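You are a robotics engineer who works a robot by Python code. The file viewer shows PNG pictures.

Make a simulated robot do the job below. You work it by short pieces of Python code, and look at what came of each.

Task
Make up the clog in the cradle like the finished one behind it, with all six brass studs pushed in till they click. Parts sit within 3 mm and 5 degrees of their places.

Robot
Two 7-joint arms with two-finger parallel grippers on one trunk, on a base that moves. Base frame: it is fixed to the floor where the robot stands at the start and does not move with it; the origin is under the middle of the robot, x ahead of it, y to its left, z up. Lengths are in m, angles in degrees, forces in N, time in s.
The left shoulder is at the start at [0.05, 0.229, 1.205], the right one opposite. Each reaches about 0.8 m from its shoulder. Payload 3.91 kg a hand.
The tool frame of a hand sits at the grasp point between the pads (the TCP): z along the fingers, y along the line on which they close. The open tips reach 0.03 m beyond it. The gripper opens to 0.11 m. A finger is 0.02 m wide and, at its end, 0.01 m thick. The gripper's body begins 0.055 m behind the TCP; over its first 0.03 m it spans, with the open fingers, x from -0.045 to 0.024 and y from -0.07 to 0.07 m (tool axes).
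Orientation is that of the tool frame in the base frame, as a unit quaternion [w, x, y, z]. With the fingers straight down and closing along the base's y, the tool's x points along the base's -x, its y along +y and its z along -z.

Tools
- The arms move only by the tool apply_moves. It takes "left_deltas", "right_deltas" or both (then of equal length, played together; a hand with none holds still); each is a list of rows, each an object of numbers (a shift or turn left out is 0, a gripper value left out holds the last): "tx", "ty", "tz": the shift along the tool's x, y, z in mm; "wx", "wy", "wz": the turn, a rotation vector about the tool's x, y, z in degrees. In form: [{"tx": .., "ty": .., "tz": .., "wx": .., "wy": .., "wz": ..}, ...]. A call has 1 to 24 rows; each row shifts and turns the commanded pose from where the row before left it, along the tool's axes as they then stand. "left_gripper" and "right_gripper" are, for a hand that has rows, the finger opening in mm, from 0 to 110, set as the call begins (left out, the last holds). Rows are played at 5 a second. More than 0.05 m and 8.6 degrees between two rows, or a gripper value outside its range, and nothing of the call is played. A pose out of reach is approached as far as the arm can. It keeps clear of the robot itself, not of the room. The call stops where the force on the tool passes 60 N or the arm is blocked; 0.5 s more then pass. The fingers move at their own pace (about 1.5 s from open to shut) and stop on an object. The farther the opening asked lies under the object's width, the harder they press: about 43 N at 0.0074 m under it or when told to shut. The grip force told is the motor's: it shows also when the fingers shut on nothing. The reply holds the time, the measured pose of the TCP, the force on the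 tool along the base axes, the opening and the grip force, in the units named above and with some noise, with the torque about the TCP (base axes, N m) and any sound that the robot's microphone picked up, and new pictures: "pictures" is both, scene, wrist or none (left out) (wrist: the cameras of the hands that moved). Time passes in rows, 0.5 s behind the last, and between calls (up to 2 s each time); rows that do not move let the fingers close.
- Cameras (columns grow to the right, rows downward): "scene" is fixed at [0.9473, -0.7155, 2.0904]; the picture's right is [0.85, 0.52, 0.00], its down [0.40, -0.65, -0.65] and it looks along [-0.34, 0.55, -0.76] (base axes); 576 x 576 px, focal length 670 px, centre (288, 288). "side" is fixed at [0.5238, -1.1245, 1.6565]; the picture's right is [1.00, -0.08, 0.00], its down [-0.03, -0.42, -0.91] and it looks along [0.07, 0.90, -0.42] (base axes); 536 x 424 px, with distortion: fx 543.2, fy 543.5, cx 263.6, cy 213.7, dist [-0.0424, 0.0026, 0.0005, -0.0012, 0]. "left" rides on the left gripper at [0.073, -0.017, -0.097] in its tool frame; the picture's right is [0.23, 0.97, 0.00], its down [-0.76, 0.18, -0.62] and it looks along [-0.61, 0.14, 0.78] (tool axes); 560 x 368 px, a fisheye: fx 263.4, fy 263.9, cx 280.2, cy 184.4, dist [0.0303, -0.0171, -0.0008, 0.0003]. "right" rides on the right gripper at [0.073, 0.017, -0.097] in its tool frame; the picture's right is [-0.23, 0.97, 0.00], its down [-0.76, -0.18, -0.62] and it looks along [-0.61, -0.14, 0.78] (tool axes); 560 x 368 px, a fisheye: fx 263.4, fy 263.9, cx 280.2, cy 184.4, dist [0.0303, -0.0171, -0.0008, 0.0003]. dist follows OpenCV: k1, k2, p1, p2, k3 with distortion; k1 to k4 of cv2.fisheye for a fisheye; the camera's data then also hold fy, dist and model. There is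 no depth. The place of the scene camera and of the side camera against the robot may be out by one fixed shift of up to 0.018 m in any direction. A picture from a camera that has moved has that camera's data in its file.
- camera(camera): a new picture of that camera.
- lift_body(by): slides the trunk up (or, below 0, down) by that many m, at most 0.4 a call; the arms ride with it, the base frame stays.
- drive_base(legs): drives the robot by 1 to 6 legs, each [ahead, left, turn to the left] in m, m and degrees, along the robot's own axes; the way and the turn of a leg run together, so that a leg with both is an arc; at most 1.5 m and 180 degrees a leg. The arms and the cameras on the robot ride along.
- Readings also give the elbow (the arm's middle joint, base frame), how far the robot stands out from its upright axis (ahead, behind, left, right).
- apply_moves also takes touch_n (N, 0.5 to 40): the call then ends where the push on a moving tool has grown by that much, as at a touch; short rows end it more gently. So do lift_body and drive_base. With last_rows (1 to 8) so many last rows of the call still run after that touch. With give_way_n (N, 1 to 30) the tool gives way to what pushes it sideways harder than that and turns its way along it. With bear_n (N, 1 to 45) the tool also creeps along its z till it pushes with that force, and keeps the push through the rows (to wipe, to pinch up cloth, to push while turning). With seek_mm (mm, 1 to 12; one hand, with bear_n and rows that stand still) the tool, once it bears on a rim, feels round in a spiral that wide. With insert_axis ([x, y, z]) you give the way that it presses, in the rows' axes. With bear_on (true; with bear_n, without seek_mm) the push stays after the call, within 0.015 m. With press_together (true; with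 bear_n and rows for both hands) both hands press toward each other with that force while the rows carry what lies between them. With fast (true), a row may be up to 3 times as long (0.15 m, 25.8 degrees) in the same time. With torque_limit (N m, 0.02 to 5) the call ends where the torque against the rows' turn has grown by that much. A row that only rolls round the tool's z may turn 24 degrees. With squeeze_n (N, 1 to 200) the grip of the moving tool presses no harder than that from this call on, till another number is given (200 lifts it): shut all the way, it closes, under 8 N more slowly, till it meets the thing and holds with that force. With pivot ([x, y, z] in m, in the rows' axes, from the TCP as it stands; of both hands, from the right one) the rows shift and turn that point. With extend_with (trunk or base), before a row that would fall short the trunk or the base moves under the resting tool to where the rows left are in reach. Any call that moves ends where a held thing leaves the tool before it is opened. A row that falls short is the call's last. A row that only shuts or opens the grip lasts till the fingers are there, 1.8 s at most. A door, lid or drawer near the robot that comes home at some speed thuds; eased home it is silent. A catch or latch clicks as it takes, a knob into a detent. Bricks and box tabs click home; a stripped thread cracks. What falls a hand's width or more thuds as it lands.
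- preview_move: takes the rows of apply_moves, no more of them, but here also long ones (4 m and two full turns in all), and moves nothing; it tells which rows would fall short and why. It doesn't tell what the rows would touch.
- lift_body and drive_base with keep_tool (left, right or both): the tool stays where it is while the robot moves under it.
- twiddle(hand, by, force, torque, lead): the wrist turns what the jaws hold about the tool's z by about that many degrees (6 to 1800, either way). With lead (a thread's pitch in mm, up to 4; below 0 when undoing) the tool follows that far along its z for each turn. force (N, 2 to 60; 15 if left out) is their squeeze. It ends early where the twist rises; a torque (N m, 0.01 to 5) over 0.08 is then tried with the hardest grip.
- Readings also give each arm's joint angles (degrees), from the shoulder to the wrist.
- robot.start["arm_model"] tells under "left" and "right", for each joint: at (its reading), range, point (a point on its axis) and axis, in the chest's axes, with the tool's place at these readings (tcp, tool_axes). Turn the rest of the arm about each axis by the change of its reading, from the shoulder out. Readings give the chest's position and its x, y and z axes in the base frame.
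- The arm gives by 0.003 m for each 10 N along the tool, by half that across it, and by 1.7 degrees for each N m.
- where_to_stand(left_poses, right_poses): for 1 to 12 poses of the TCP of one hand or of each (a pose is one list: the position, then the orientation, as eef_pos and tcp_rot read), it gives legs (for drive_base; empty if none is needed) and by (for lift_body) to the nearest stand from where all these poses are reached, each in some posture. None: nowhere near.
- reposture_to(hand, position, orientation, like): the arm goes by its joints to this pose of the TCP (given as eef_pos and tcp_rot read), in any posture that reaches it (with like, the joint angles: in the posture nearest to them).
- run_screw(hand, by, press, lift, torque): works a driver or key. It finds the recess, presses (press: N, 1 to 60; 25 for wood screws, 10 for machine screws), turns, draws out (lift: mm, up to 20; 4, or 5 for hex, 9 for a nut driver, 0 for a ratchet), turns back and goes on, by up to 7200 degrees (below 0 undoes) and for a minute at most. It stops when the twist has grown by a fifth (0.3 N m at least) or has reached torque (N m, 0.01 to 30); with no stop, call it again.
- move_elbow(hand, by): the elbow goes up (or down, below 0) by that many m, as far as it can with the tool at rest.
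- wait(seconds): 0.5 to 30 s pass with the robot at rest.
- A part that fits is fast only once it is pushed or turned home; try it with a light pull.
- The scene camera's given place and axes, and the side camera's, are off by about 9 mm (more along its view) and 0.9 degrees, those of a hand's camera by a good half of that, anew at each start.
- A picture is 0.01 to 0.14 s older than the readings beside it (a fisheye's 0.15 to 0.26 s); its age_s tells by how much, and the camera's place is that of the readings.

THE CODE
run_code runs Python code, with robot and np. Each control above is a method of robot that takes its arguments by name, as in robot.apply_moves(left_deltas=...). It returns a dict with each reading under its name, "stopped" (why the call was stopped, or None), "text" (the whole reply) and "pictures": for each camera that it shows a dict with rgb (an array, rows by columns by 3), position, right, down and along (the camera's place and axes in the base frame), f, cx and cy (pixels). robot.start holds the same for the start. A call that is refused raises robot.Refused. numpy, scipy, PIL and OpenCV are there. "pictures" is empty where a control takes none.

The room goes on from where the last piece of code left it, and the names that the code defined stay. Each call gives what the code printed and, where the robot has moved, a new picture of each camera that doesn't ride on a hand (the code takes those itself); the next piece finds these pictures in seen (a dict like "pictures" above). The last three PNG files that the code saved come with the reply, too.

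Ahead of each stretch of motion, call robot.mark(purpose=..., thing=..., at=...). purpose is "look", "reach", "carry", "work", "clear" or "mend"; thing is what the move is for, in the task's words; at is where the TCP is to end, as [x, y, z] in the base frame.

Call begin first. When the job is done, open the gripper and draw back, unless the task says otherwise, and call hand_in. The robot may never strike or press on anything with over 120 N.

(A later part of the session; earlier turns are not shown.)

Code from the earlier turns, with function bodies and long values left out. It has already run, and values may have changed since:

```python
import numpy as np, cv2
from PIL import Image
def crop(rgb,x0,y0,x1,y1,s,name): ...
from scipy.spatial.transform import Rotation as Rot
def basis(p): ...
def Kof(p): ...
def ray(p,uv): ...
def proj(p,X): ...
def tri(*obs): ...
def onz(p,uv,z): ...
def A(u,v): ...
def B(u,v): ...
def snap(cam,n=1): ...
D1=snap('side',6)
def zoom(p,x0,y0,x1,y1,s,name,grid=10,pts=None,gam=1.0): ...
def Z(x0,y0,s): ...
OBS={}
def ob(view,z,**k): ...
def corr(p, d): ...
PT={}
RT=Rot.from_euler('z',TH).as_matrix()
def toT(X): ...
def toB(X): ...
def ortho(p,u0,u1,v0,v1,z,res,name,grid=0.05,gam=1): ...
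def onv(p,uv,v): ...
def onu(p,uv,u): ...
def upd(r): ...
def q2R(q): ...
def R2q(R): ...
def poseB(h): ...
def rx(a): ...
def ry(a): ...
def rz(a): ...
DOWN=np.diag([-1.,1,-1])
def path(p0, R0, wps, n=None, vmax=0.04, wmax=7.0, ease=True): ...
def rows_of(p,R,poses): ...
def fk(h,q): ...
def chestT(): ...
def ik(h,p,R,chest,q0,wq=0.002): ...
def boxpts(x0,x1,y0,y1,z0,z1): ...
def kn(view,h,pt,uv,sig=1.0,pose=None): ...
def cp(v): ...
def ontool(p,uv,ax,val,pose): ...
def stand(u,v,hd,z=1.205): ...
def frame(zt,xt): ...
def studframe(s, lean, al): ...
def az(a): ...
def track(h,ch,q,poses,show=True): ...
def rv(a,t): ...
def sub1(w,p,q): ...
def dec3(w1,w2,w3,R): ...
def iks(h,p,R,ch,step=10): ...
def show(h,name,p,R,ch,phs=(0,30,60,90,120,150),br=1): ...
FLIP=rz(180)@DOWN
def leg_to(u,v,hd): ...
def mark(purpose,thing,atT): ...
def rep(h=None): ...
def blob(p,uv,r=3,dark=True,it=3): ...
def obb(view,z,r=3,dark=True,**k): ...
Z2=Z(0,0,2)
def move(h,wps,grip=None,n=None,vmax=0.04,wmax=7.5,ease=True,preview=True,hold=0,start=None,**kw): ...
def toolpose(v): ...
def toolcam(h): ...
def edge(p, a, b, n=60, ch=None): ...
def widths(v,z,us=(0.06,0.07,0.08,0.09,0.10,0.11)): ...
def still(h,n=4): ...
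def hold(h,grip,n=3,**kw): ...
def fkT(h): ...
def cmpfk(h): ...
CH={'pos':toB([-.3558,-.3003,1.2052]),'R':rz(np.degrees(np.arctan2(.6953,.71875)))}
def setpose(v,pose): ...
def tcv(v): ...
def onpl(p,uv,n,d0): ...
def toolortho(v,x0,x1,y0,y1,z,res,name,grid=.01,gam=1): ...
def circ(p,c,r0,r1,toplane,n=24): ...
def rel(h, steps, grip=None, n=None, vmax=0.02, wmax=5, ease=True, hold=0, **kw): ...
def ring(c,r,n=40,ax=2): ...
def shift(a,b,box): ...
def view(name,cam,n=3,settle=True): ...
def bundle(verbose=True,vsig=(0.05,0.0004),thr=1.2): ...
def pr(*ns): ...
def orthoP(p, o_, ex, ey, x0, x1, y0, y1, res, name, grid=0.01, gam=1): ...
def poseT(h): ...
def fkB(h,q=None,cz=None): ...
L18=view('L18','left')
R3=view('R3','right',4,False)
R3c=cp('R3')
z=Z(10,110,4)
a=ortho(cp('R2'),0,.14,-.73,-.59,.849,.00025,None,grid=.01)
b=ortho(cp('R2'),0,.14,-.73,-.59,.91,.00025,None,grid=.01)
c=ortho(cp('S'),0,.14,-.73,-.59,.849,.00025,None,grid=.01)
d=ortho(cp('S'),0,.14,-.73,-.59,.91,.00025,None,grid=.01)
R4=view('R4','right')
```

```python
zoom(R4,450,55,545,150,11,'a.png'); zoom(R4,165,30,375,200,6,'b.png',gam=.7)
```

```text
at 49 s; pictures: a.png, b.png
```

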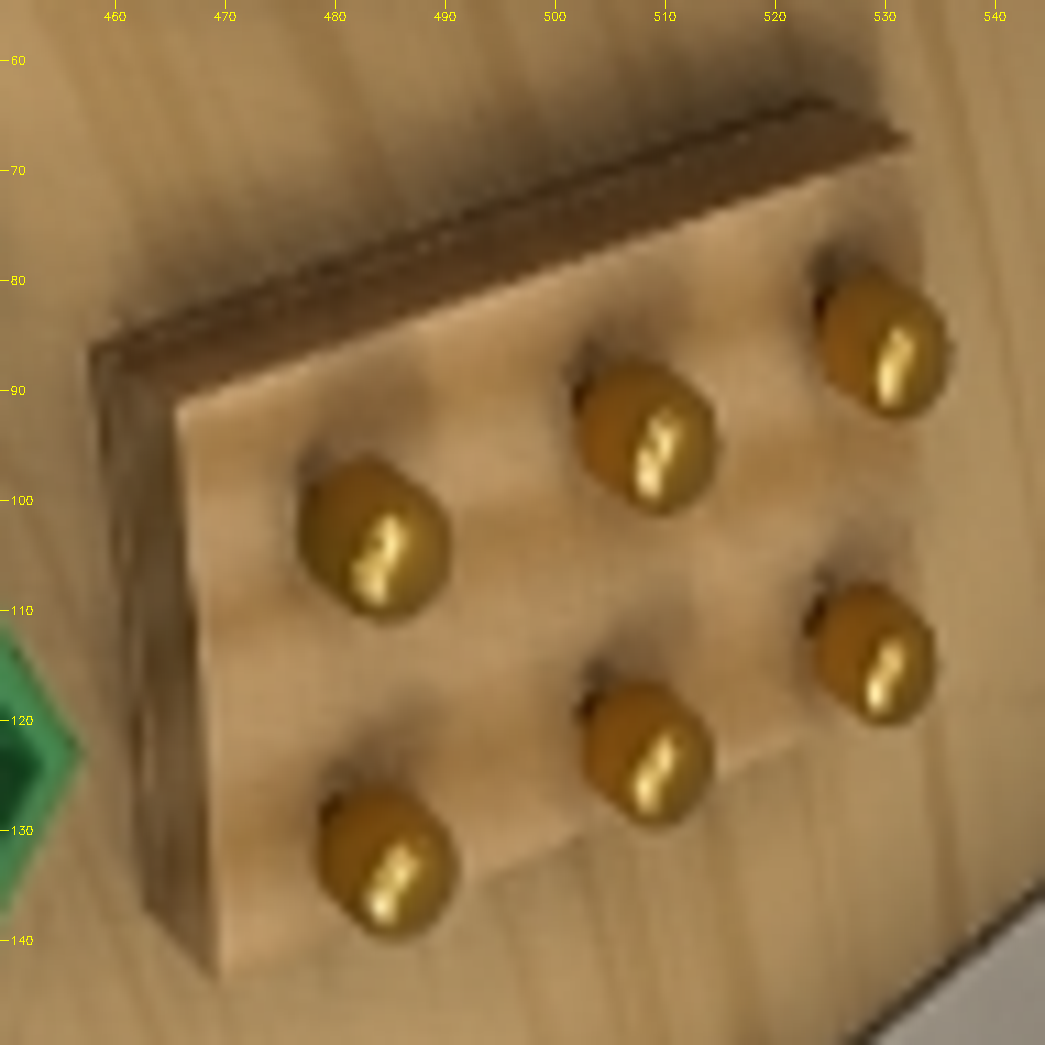

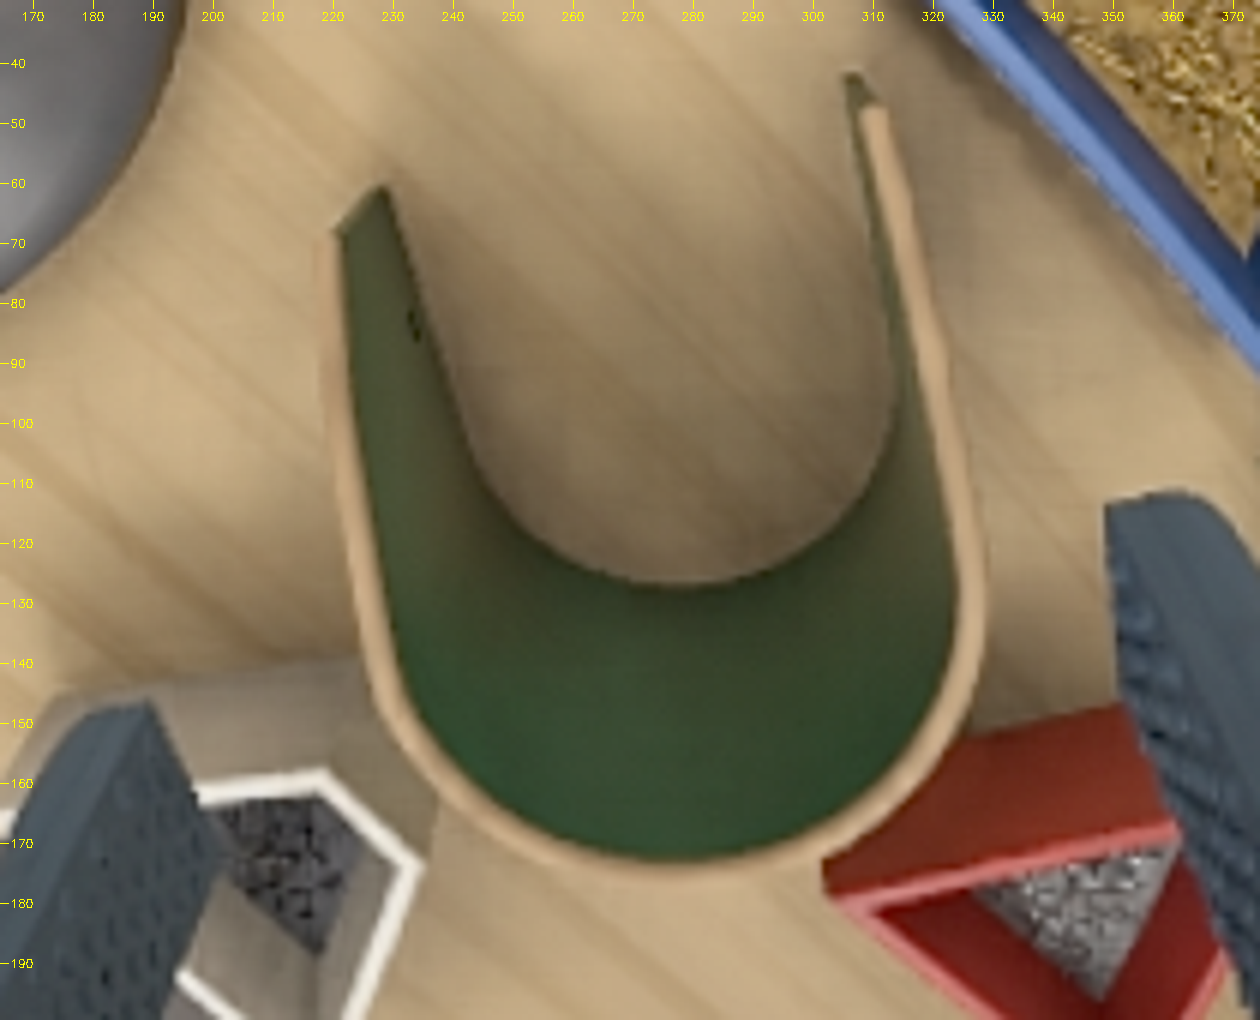

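```python
z=Z(450,55,11); ob('R4',z,b1=(376,540),b2=(648,438),b3=(884,346),b4=(389,864),b5=(648,755),b6=(875,654),kA=(176,410),kB=(910,138),kC=(217,978),kAb=(92,346))
ob('S',Z(295,370,6),kA=(873,575),kB=(1192,697),kC=(818,764),kD=(1147,877)); ob('D',Z(250,270,6),kA=(834,331),kC=(905,427),kD=(1150,386))
z=Z(165,30,6); ob('R4',z,hbL=(384,186),hbR=(848,73),htL=(330,232),htR=(872,108),hhL=(415,324),rdA=(826,895))
ob('R4',Z2,blA=(627,43),whB=(440,428),cardB=(908,92))
o=.04495
for pt,uv in[((.01,-o,.03),z(150,699)),((-.01,-o,.03),z(228,855)),((.01,o,.03),z(1104,506))]:
    print(proj(toolcam('right'),pt),uv); kn('R4','right',pt,uv,0.8,pose=toolpose('R4'))
OBS['rdA'].pop('R4'); OBS['blA'].pop('R4')
bundle(); pr('hbL','htL','hbR','htR','hhL','b1','b2','b3','b4','b5','b6','kA','kB','kC','kD','hR1','hR2','pegHtop')
print(poseT('right'))
toolortho('R4',-.06,.05,-.055,.055,poseT('right')[0][2]-.849,.0002,'a.png',gam=.7)
toolortho('R4',-.06,.05,-.055,.055,poseT('right')[0][2]-.918,.0002,'b.png',gam=.7)
```

```text
[190.6873 147.259 ] (189.5, 146.0)
[203.3902 174.1051] (202.5, 172.0)
[347.3006 115.1347] (348.5, 113.83333333333333)
scene [-0.394   0.0905  1.0248] [12.0048  9.8618 -0.2249]
side [0.4034 0.2894 1.034 ] [6.8914 4.4    4.4098]
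left [0.1113 0.1549 0.3668] [ 1.2307 -5.1004 -8.8737]
right [-0.3564 -0.0101 -0.5457] [6.4737 0.7955 0.458 ]
[('D', 'cardB', [-1.3, -0.1]), ('L1', 'hub', [-0.3, 1.3]), ('L1', 'htR', [0.2, 1.3]), ('L1', 'hhL', [1.7, -0.5]), ('R2', 'brass', [-0.4, -1.1]), ('R2', 'htR', [-0.0, -1.4]), ('L4', 'known', [-0.7, 1.6])]
{'L1': [0.9, -0.3, 0.4], 'R1': [0.6, 0.3, -0.5], 'L2': [-0.0, -0.1, -0.2], 'R2': [-0.0, -0.1, -0.0], 'L3': [0.3, 1.5, -1.2], 'L4': [0.8, 2.1, -2.7], 'L5': [0.6, -0.2, -0.0], 'L6': [0.0, 0.0, -0.0], 'L7': [-1.2, 0.3, -0.6], 'L12': [0.0, -0.1, -0.1], 'L13': [0.1, -0.3, 0.1], 'L14': [-0.3, 0.2, 0.1], 'L16': [0.1, 0.1, -0.1], 'R4': [0.1, 0.0, -0.0]}
hbL [  54.6 -616.8  848.4]
htL [  55.  -615.4  881. ]
hbR [ 114.8 -651.   847.9]
htR [ 115.4 -651.   879.9]
hhL [  44.9 -634.2  856.8]
b1 [ 225.8 -796.7  871.8]
b2 [ 260.4 -806.9  872. ]
b3 [ 295.1 -816.8  871.9]
b4 [ 215.9 -831.4  872. ]
b5 [ 250.5 -841.2  872.3]
b6 [ 285.3 -851.2  871.9]
kA [ 214.9 -778.8  861.9]
kB [ 315.9 -808.2  859.9]
kC [ 196.7 -841.6  861.1]
kD [ 295.4 -870.1  862. ]
hR1 [ 11.  -28.2 941.2]
hR2 [105.3 -37.  940.8]
pegHtop [ -5.    5.3 957.2]
(array([ 0.0669, -0.6629,  0.9845]), array([[ 0.5007,  0.8656, -0.    ],
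       [ 0.8656, -0.5007,  0.0039],
       [ 0.0033, -0.002 , -1.    ]]))
at 49 s; pictures: a.png, b.png
```

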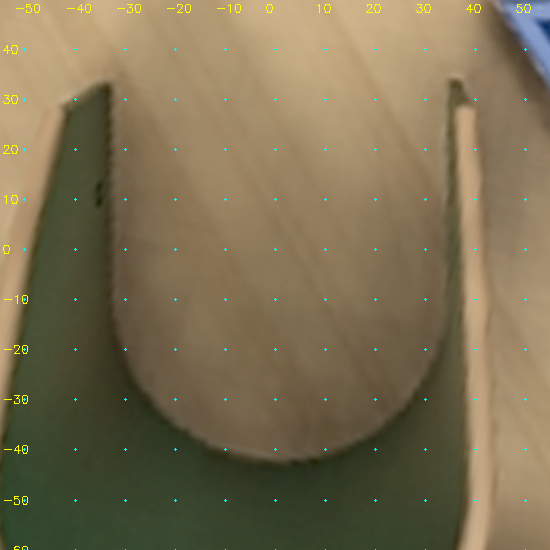

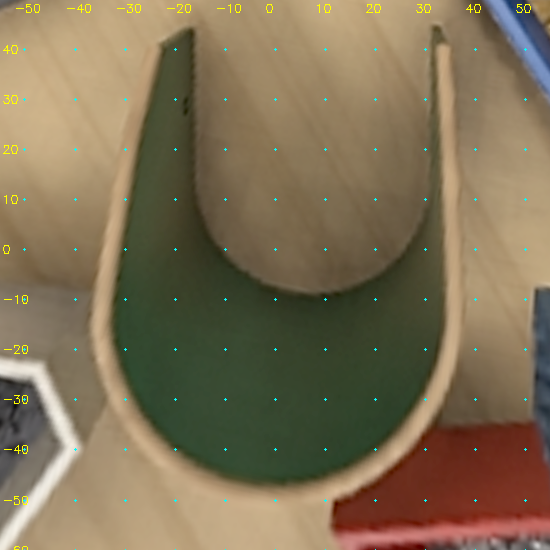

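```python
mark('reach','heel piece',(.0685,-.6615,.908))
rel('right',[(2,.8,76)],vmax=.02)
hold('right',55,1,squeeze_n=30)
R5=view('R5','right'); G_heel=poseT('right'); print(G_heel[0])
zoom(R5,150,20,410,260,4,'a.png',grid=20,gam=.7)
toolortho('R5',-.06,.05,-.055,.055,G_heel[0][2]-.8485,.0002,'b.png',gam=.7)
```

```text
>> right joints allow a turn about the tool's z of: [270.0, -140.0]
t 50.9 stopped None base [-0.3528 -0.2995] 19.8 chest z 1.2033
right [ 0.0677 -0.6618  0.9092] z [-0.001  0.002 -1.   ] x [0.502 0.865 0.001] F [0.3 0.1 0.2] M [-0.    0.02  0.01] open 0.0899 0.0 
   q [-3.0, 113.5, -38.5, 116.1, -82.4, 43.6, -25.3] elbow [-0.114 -0.764  1.314]
>> right joints allow a turn about the tool's z of: [270.0, -140.0]
t 52.3 stopped None base [-0.3528 -0.2995] 19.8 chest z 1.2033
right [ 0.0681 -0.662   0.9092] z [ 0.001  0.002 -1.   ] x [0.501 0.865 0.002] F [ 1.  -0.5  0.3] M [ 0.02  0.01 -0.03] open 0.0725 25.7 
   q [-2.9, 113.5, -38.6, 116.1, -82.5, 43.5, -25.3] elbow [-0.114 -0.763  1.314]
[ 0.0679 -0.6618  0.9092]
at 53 s; pictures: scene, side, a.png, b.png
```

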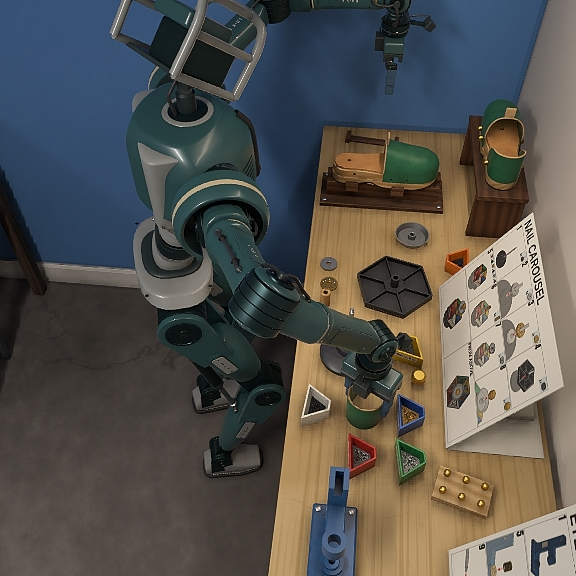

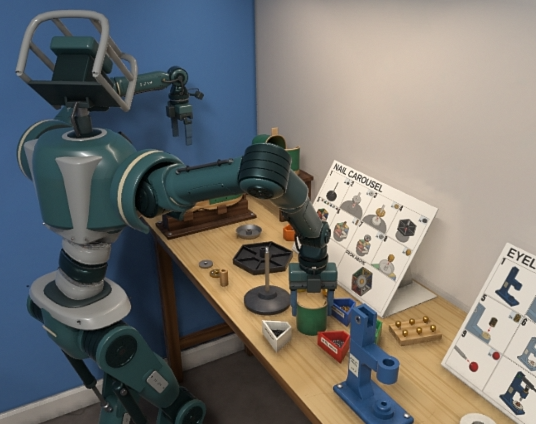

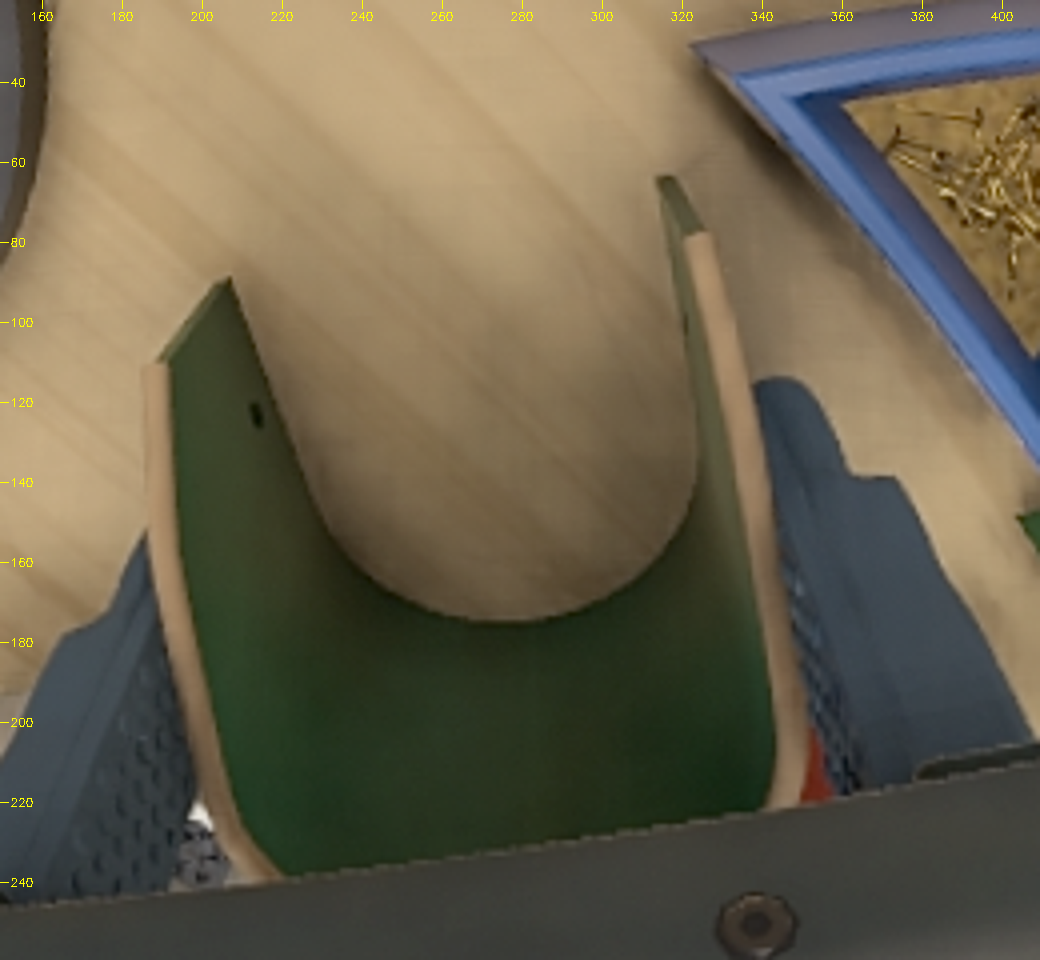

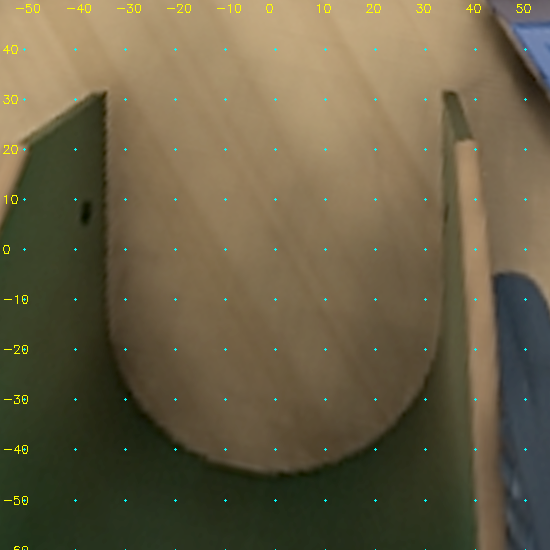

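```python
p=tcv('R5'); hb=blob(R5,(213.5,123),4); HH=onpl(p,hb,(0,1,0),-.0336); print('hole in hand',HH)
mark('carry','heel piece',(-.001,.0053,.990))
move('right',[((.072,-.657,1.0),rz(58)@FLIP),((.085,-.56,1.092),rz(48)@FLIP),((.04,-.25,1.085),rz(20)@FLIP),((.001,-.03,1.055),rz(1)@FLIP),((-.0025,.0053,1.028),rz(-.15)@FLIP)],vmax=.043)
R6=view('R6','right'); print(poseT('right'))
zoom(R6,150,0,430,260,4,'a.png',grid=20,gam=.8)
```

```text
hole in hand [ 0.0118 -0.0336  0.0498]
>> right joints allow a turn about the tool's z of: [70.0, -260.0]
t 59.5 stopped None base [-0.3529 -0.2996] 19.8 chest z 1.196
right [-0.0032  0.0076  1.0249] z [-0.003 -0.003 -1.   ] x [ 1.    -0.    -0.003] F [ 0.4 -0.4 -0.3] M [-0.01  0.    0.01] open 0.0725 25.2 
   q [91.6, -18.6, -88.2, 56.0, -89.3, 92.1, 94.2] elbow [ 0.001 -0.294  1.206]
(array([-0.0027,  0.0073,  1.0249]), array([[ 1.    , -0.0001, -0.0025],
       [-0.0001, -1.    , -0.0052],
       [-0.0025,  0.0052, -1.    ]]))
at 60 s; pictures: scene, side, a.png
```

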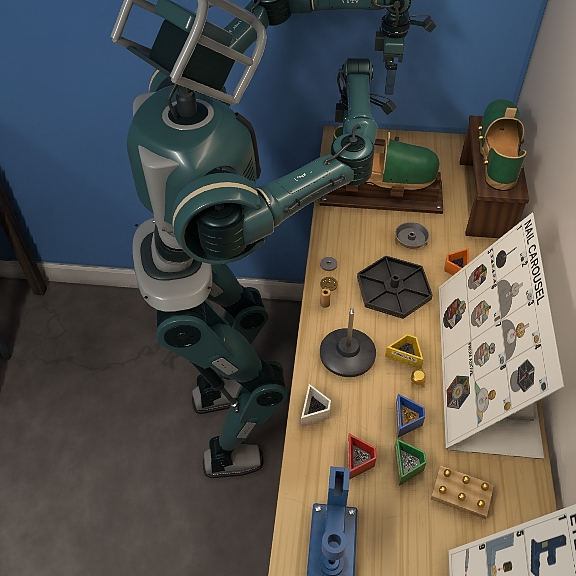

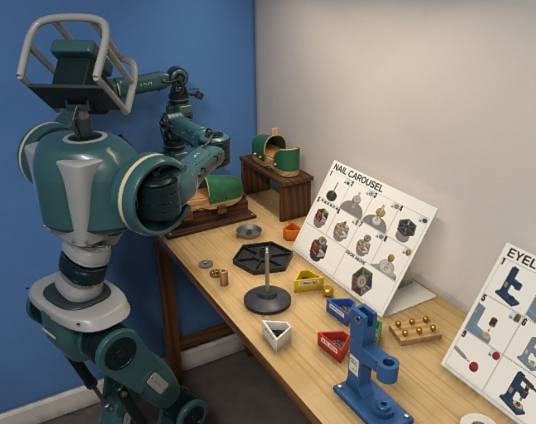

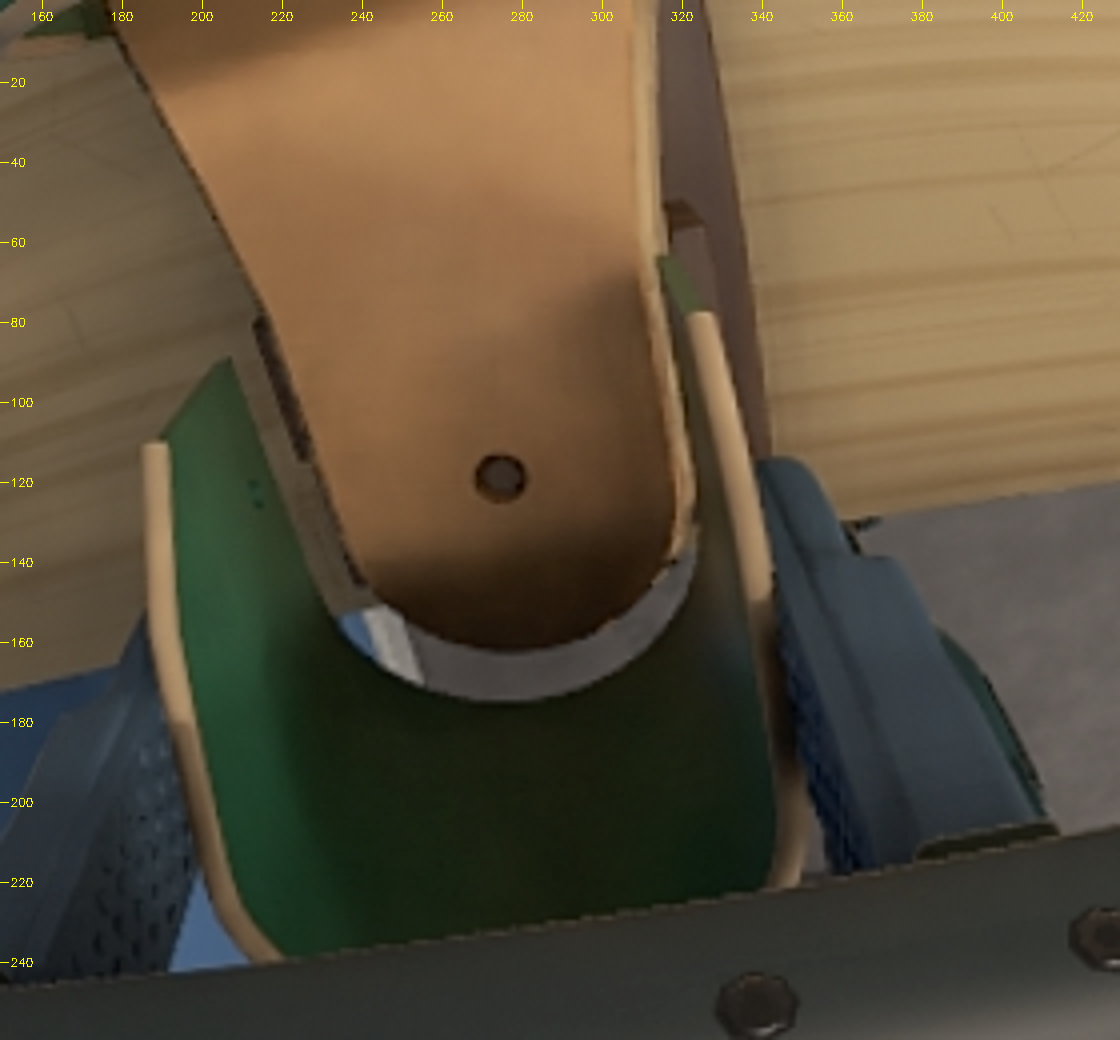

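```python
p=tcv('R6'); pg=blob(R6,(274.5,119),7); OBS['pegHtop']['R6']=tuple(pg)
for zi in(.0657,.0677,.0697):
    E={}
    for s in(1,-1):
        E[s]=np.array([onz(p,edge(p,proj(p,[x,.002+s*.027,zi]),proj(p,[x,.002+s*.0335,zi]),ch=(1,-1.3,0.3)),zi)[:2] for x in np.arange(.0,.026,.005)])
    print(zi,onz(p,pg,zi)*1e3,'edges',E[1][:,1]*1e3,E[-1][:,1]*1e3)
print('FK says peg at',poseT('right')[1].T@(toT(PT['pegHtop'])-poseT('right')[0])*1e3,'hR1',poseT('right')[1].T@(toT(PT['hR1'])-poseT('right')[0])*1e3)
toolortho('R6',-.06,.09,-.055,.055,.0677,.00016,'a.png',gam=.7)
L19=view('L19','left',3,False); zoom(L19,320,110,440,230,8,'b.png',gam=.6)
```

```text
0.0657 [-1.2521  2.1039 65.7   ] edges [34.0505 33.5211 33.9557 33.6132 33.47   34.3988] [-27.5562 -27.2612 -27.0785 -27.0187 -27.0417 -27.1077]
0.0677 [-2.1352  1.8461 67.7   ] edges [34.0512 33.6135 34.1426 33.916  33.6369 34.5193] [-27.9039 -28.3028 -27.6624 -27.6985 -27.6203 -27.7119]
0.0697 [-3.0183  1.5882 69.7   ] edges [33.7825 34.0774 34.2555 34.1701 34.1416 34.1494] [-28.6192 -28.941  -28.2965 -28.3729 -28.4096 -28.3298]
FK says peg at [-2.159   1.6338 67.7891] hR1 [13.8934 35.013  83.8487]
at 60 s; pictures: a.png, b.png
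```

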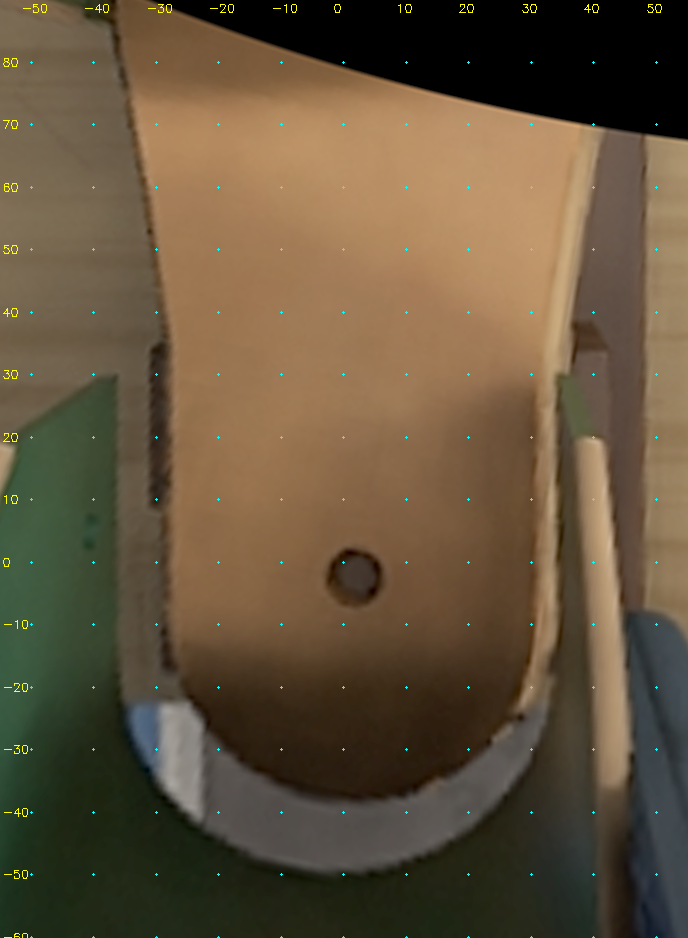

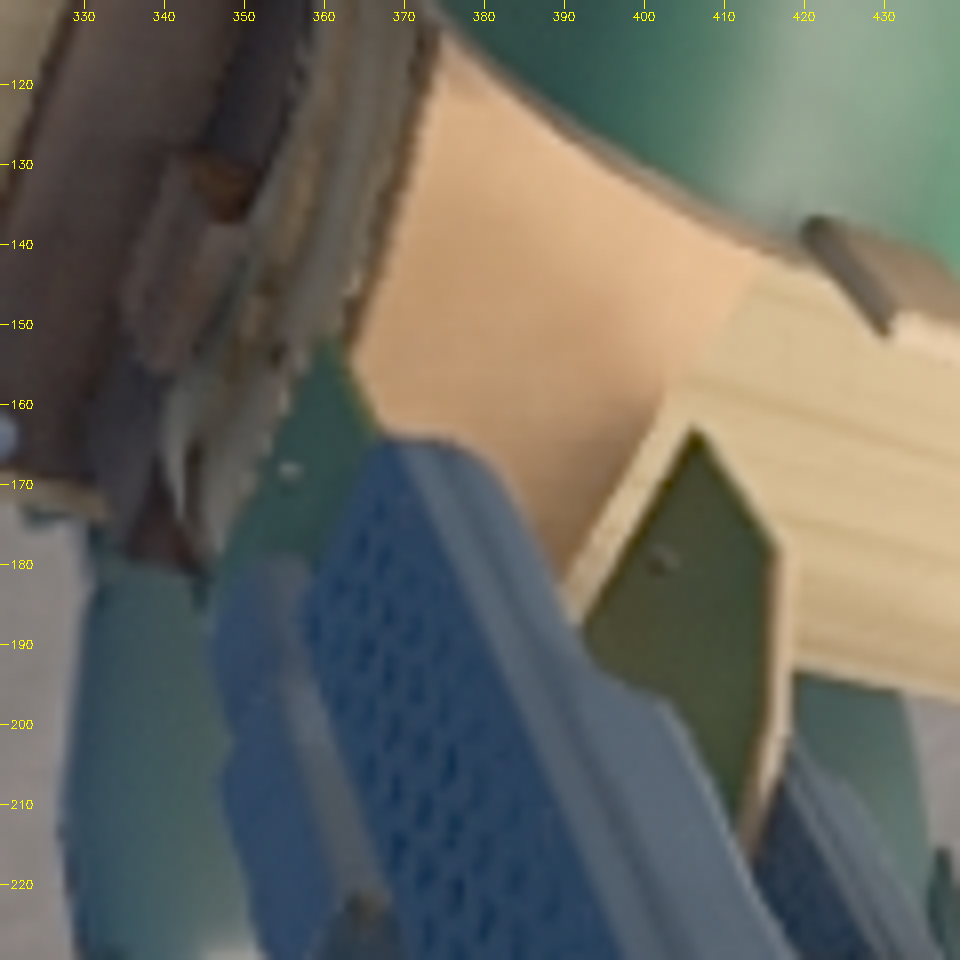

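```python
z0=poseT('right')[0][2]
rel('right',[(1.1,1.8,4),(1.3,1.9,24),(2.0,1.9,33),(2.0,1.9,38)],n=11,ease=False,touch_n=6)
R7=view('R7','right'); rep('right'); print('sank',z0-poseT('right')[0][2])
p=tcv('R7'); zi=poseT('right')[0][2]-.9572; pg=blob(R7,proj(p,(-.004,0,zi)),8); print(onz(p,pg,zi)*1e3)
zoom(R7,150,20,410,260,4,'a.png',grid=20,gam=.6); toolortho('R7',-.06,.09,-.055,.055,zi,.00016,'b.png',gam=.6)
```

```text
>> right joints allow a turn about the tool's z of: [70.0, -260.0]
>> stopped in row 11 (right hand): the force on the tool changed by as much as was asked; the commanded pose now lies on the row's line, as far along as the tool got
t 63.0 stopped stopped in row 11 (right hand): the force on the tool changed by as much as was asked; the commanded pose now lies on the row's line, as far along as the tool got base [-0.3528 -0.2995] 19.8 chest z 1.1959
right [-0.0013  0.0042  0.9913] z [-0.004 -0.003 -1.   ] x [ 1.    -0.001 -0.004] F [0.  0.1 0.8] M [ 0.   -0.02 -0.01] open 0.0725 25.2 
   q [88.3, -17.7, -90.7, 57.1, -91.0, 89.1, 94.4] elbow [ 0.002 -0.294  1.186]
t 63.5 stopped None base [-0.3528 -0.2995] 19.8 chest z 1.196
right [-0.0011  0.0039  0.9909] z [-0.003 -0.004 -1.   ] x [ 1.    -0.002 -0.003] F [-0.9  0.1  0.9] M [ 0.05 -0.04  0.  ] open 0.0725 25.0 
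   q [88.3, -17.7, -90.8, 57.1, -91.0, 89.1, 94.5] elbow [ 0.002 -0.294  1.186]
sank 0.03400857229933363
[-5.8616 -0.9565 33.728 ]
at 64 s; pictures: scene, side, a.png, b.png
```

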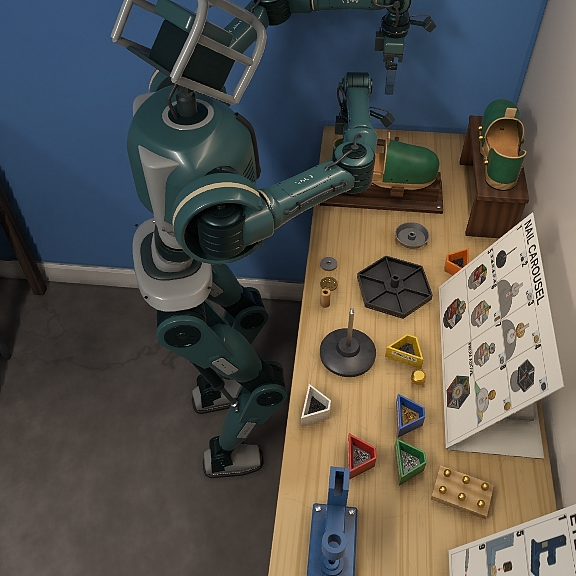

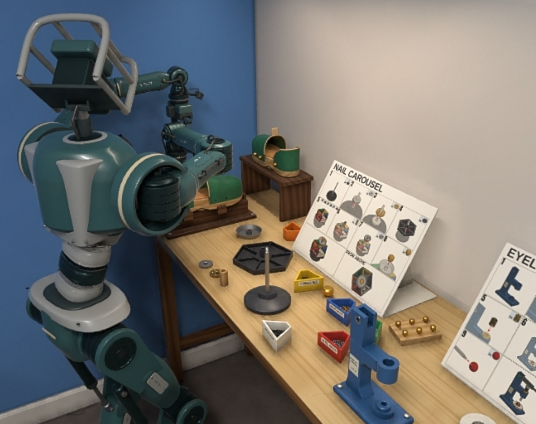

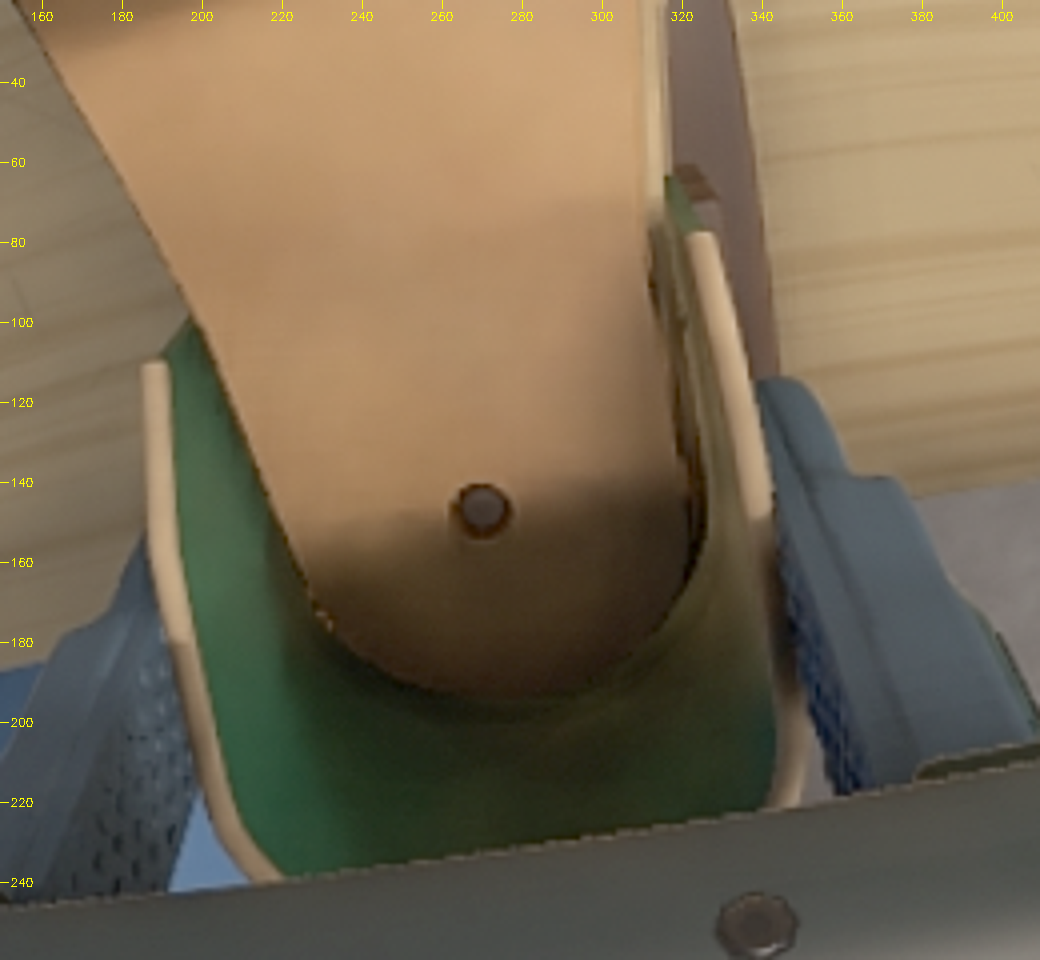

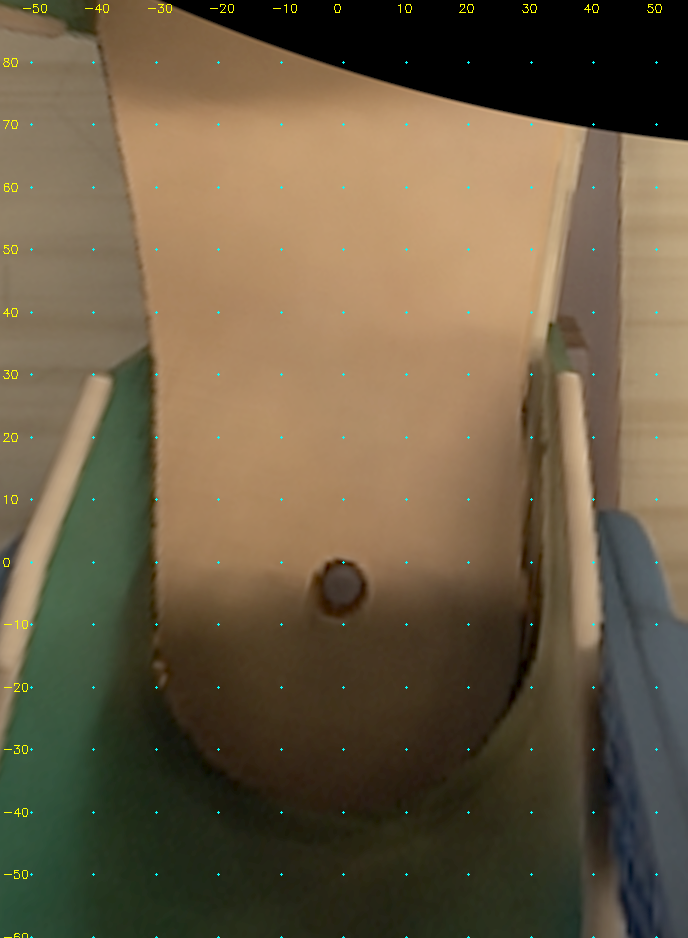

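```python
ch=(np.r_[toT(CH['pos'])[:2],1.196],RT.T@CH['R'])
def tcp_for(head,R,hz=.025,hx=0): return np.array(head)-R@[hx,0,hz]
for al in(25,):
    for a in(-16,-30):
        R=studframe((0,0,-1),az(a),al); show('right','pick %d %d'%(al,a),tcp_for(toT(PT['b6']),R),R,ch,(60,90,120,150))
    for u in(.146,.011):
        R=studframe((0,1,0),(0,0,-1),al); show('right','ins %d'%al,tcp_for((u,-.07,.941),R),R,ch,(60,90,120,150))
    print(np.degrees(Rot.from_matrix(studframe((0,0,-1),az(-16),al).T@R).magnitude()))
pb,Rb=np.array(robot.start['left_eef_pos']),q2R(robot.start['left_tcp_rot'])
zoom(D1,60,70,150,135,12,'a.png',gam=.6,pts=proj(cp('D'),np.array([toolcam('left')['position'],[.073,0,-.07],[.1,0,-.097],[.073,0,-.125]])@Rb.T+pb),grid=10)
for q in[(76.7,99.5),(84.5,106.3),(91,99),(83,93)]: print(ontool(cp('D'),q,1,-.03,(pb,Rb)))
print('card top right',toT(tri((cp('S'),(562.5,386)),(cp('D'),(438,208.5)))[0]),'top left',toT(tri((cp('S'),(532,213)),(cp('D'),(333.7,160)))[0])); pr('card','cardB','rod','blA')
```

```text
right pick 25 -16 reach 0.555
     90 [  21   77  -28   57 -101   54 -170] [-0.09 -0.77  1.13]
     120 [  98   81 -130   57  -74   39 -171] [-0.07 -0.76  1.19]
right pick 25 -30 reach 0.550
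     60 [  15   63    4   59 -132   69 -158] [-0.09 -0.74  1.07]
     90 [  26   77  -33   59 -110   56 -149] [-0.08 -0.76  1.13]
     120 [  99   79 -132   59  -85   41 -147] [-0.06 -0.76  1.19]
     150 [ -60  114    2   59  -51   28 -156] [-0.02 -0.73  1.24]
right ins 25 reach 0.474
     60 [ 50  26 -62  86 -91  36 -38] [ 0.02 -0.54  1.02]
     90 [ 73  30 -95  86 -58  16 -51] [ 0.06 -0.54  1.11]
     120 [  94   23 -127   86   50   14 -139] [ 0.08 -0.5   1.2 ]
right ins 25 reach 0.375
     60 [  44   30  -70  112 -130   33    2] [ 0.   -0.56  1.  ]
     90 [  73   32 -102  112 -159   17   52] [ 0.06 -0.55  1.11]
     120 [  97   21 -131  112  142   22  131] [ 0.08 -0.49  1.22]
111.23421905292741
[ 0.0945 -0.03   -0.1163]
[ 0.0791 -0.03   -0.0999]
[ 0.062  -0.03   -0.1162]
[ 0.0781 -0.03   -0.1307]
card top right [ 0.3791 -0.7377  1.1132] top left [ 0.3808 -0.3164  1.1109]
card [ 231.6 -316.   854.4]
cardB [ 229.5 -735.4  851.2]
rod [  24.8 -524.4 1007.5]
blA [ 130.8 -639.7  884.5]
at 64 s; pictures: a.png
```

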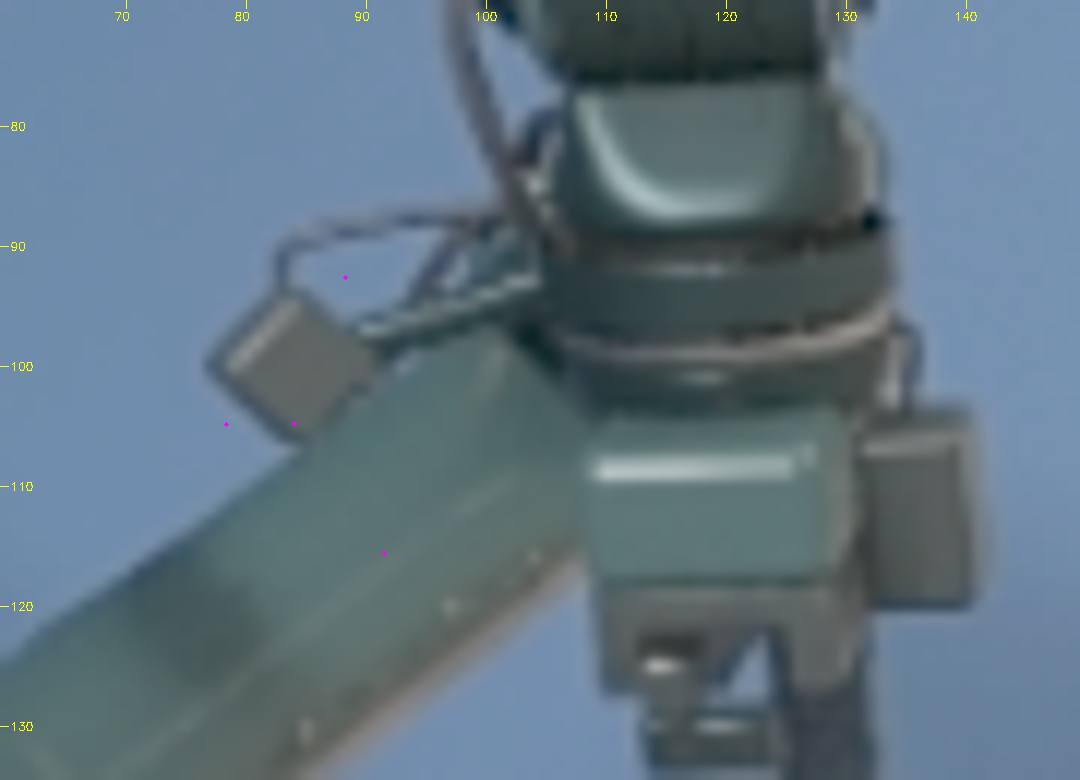

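```python
mark('clear','heel piece',(0,.004,1.055))
hold('right',88,1)
move('right',[((-.001,.004,1.052),FLIP)],vmax=.03,n=3)
Rk=studframe((0,0,-1),az(-28),25); hov=tcp_for(toT(PT['b6'])+[0,0,.035],Rk)
mark('reach','brass stud 1',tcp_for(toT(PT['b6']),Rk))
Rm=Rot.from_matrix(rz(76)@FLIP).as_matrix()
move('right',[((.04,-.2,1.10),rz(30)@FLIP),((.13,-.56,1.085),rz(95)@FLIP),((.225,-.80,1.0),rz(140)@FLIP@ry(-18)),(hov,Rk)],grip=28,vmax=.047,wmax=7.7,n=24)
R8=view('R8','right'); zoom(R8,0,0,560,368,2,'a.png',grid=20); zoom(R8,200,60,360,220,7,'b.png')
S4=view('S4','scene',4,False); zoom(S4,320,120,450,215,9,'c.png')
```

```text
>> right joints allow a turn about the tool's z of: [70.0, -260.0]
t 64.1 stopped None base [-0.3528 -0.2995] 19.8 chest z 1.196
right [-0.0008  0.0039  0.9909] z [-0.002 -0.004 -1.   ] x [ 1.    -0.002 -0.002] F [ 0.5 -0.2  0. ] M [ 0.    0.01 -0.02] open 0.0875 0.0 
   q [88.3, -17.7, -90.8, 57.1, -91.1, 89.1, 94.5] elbow [ 0.002 -0.294  1.186]
>> right joints allow a turn about the tool's z of: [80.0, -260.0]
t 65.1 stopped None base [-0.3529 -0.2996] 19.8 chest z 1.2021
right [-0.0016  0.0047  1.0512] z [-0.002 -0.002 -1.   ] x [ 1.    -0.001 -0.002] F [0.  0.1 0.3] M [0.   0.   0.02] open 0.0875 0.1 
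   q [93.7, -18.0, -86.9, 56.5, -88.0, 93.7, 94.3] elbow [ 0.    -0.296  1.22 ]
>> right joints allow a turn about the tool's z of: [320.0, -20.0]
t 70.5 stopped None base [-0.3528 -0.2995] 19.8 chest z 1.2063
right [ 0.2779 -0.8467  0.9287] z [ 0.374 -0.197 -0.907] x [-0.801  0.424 -0.422] F [ 0.6 -0.1 -0.6] M [-0.02  0.01 -0.02] open 0.0283 0.1 
   q [67.9, 82.9, -86.0, 60.3, -95.9, 50.7, -150.2] elbow [-0.077 -0.766  1.183]
at 71 s; pictures: scene, side, a.png, b.png, c.png
```

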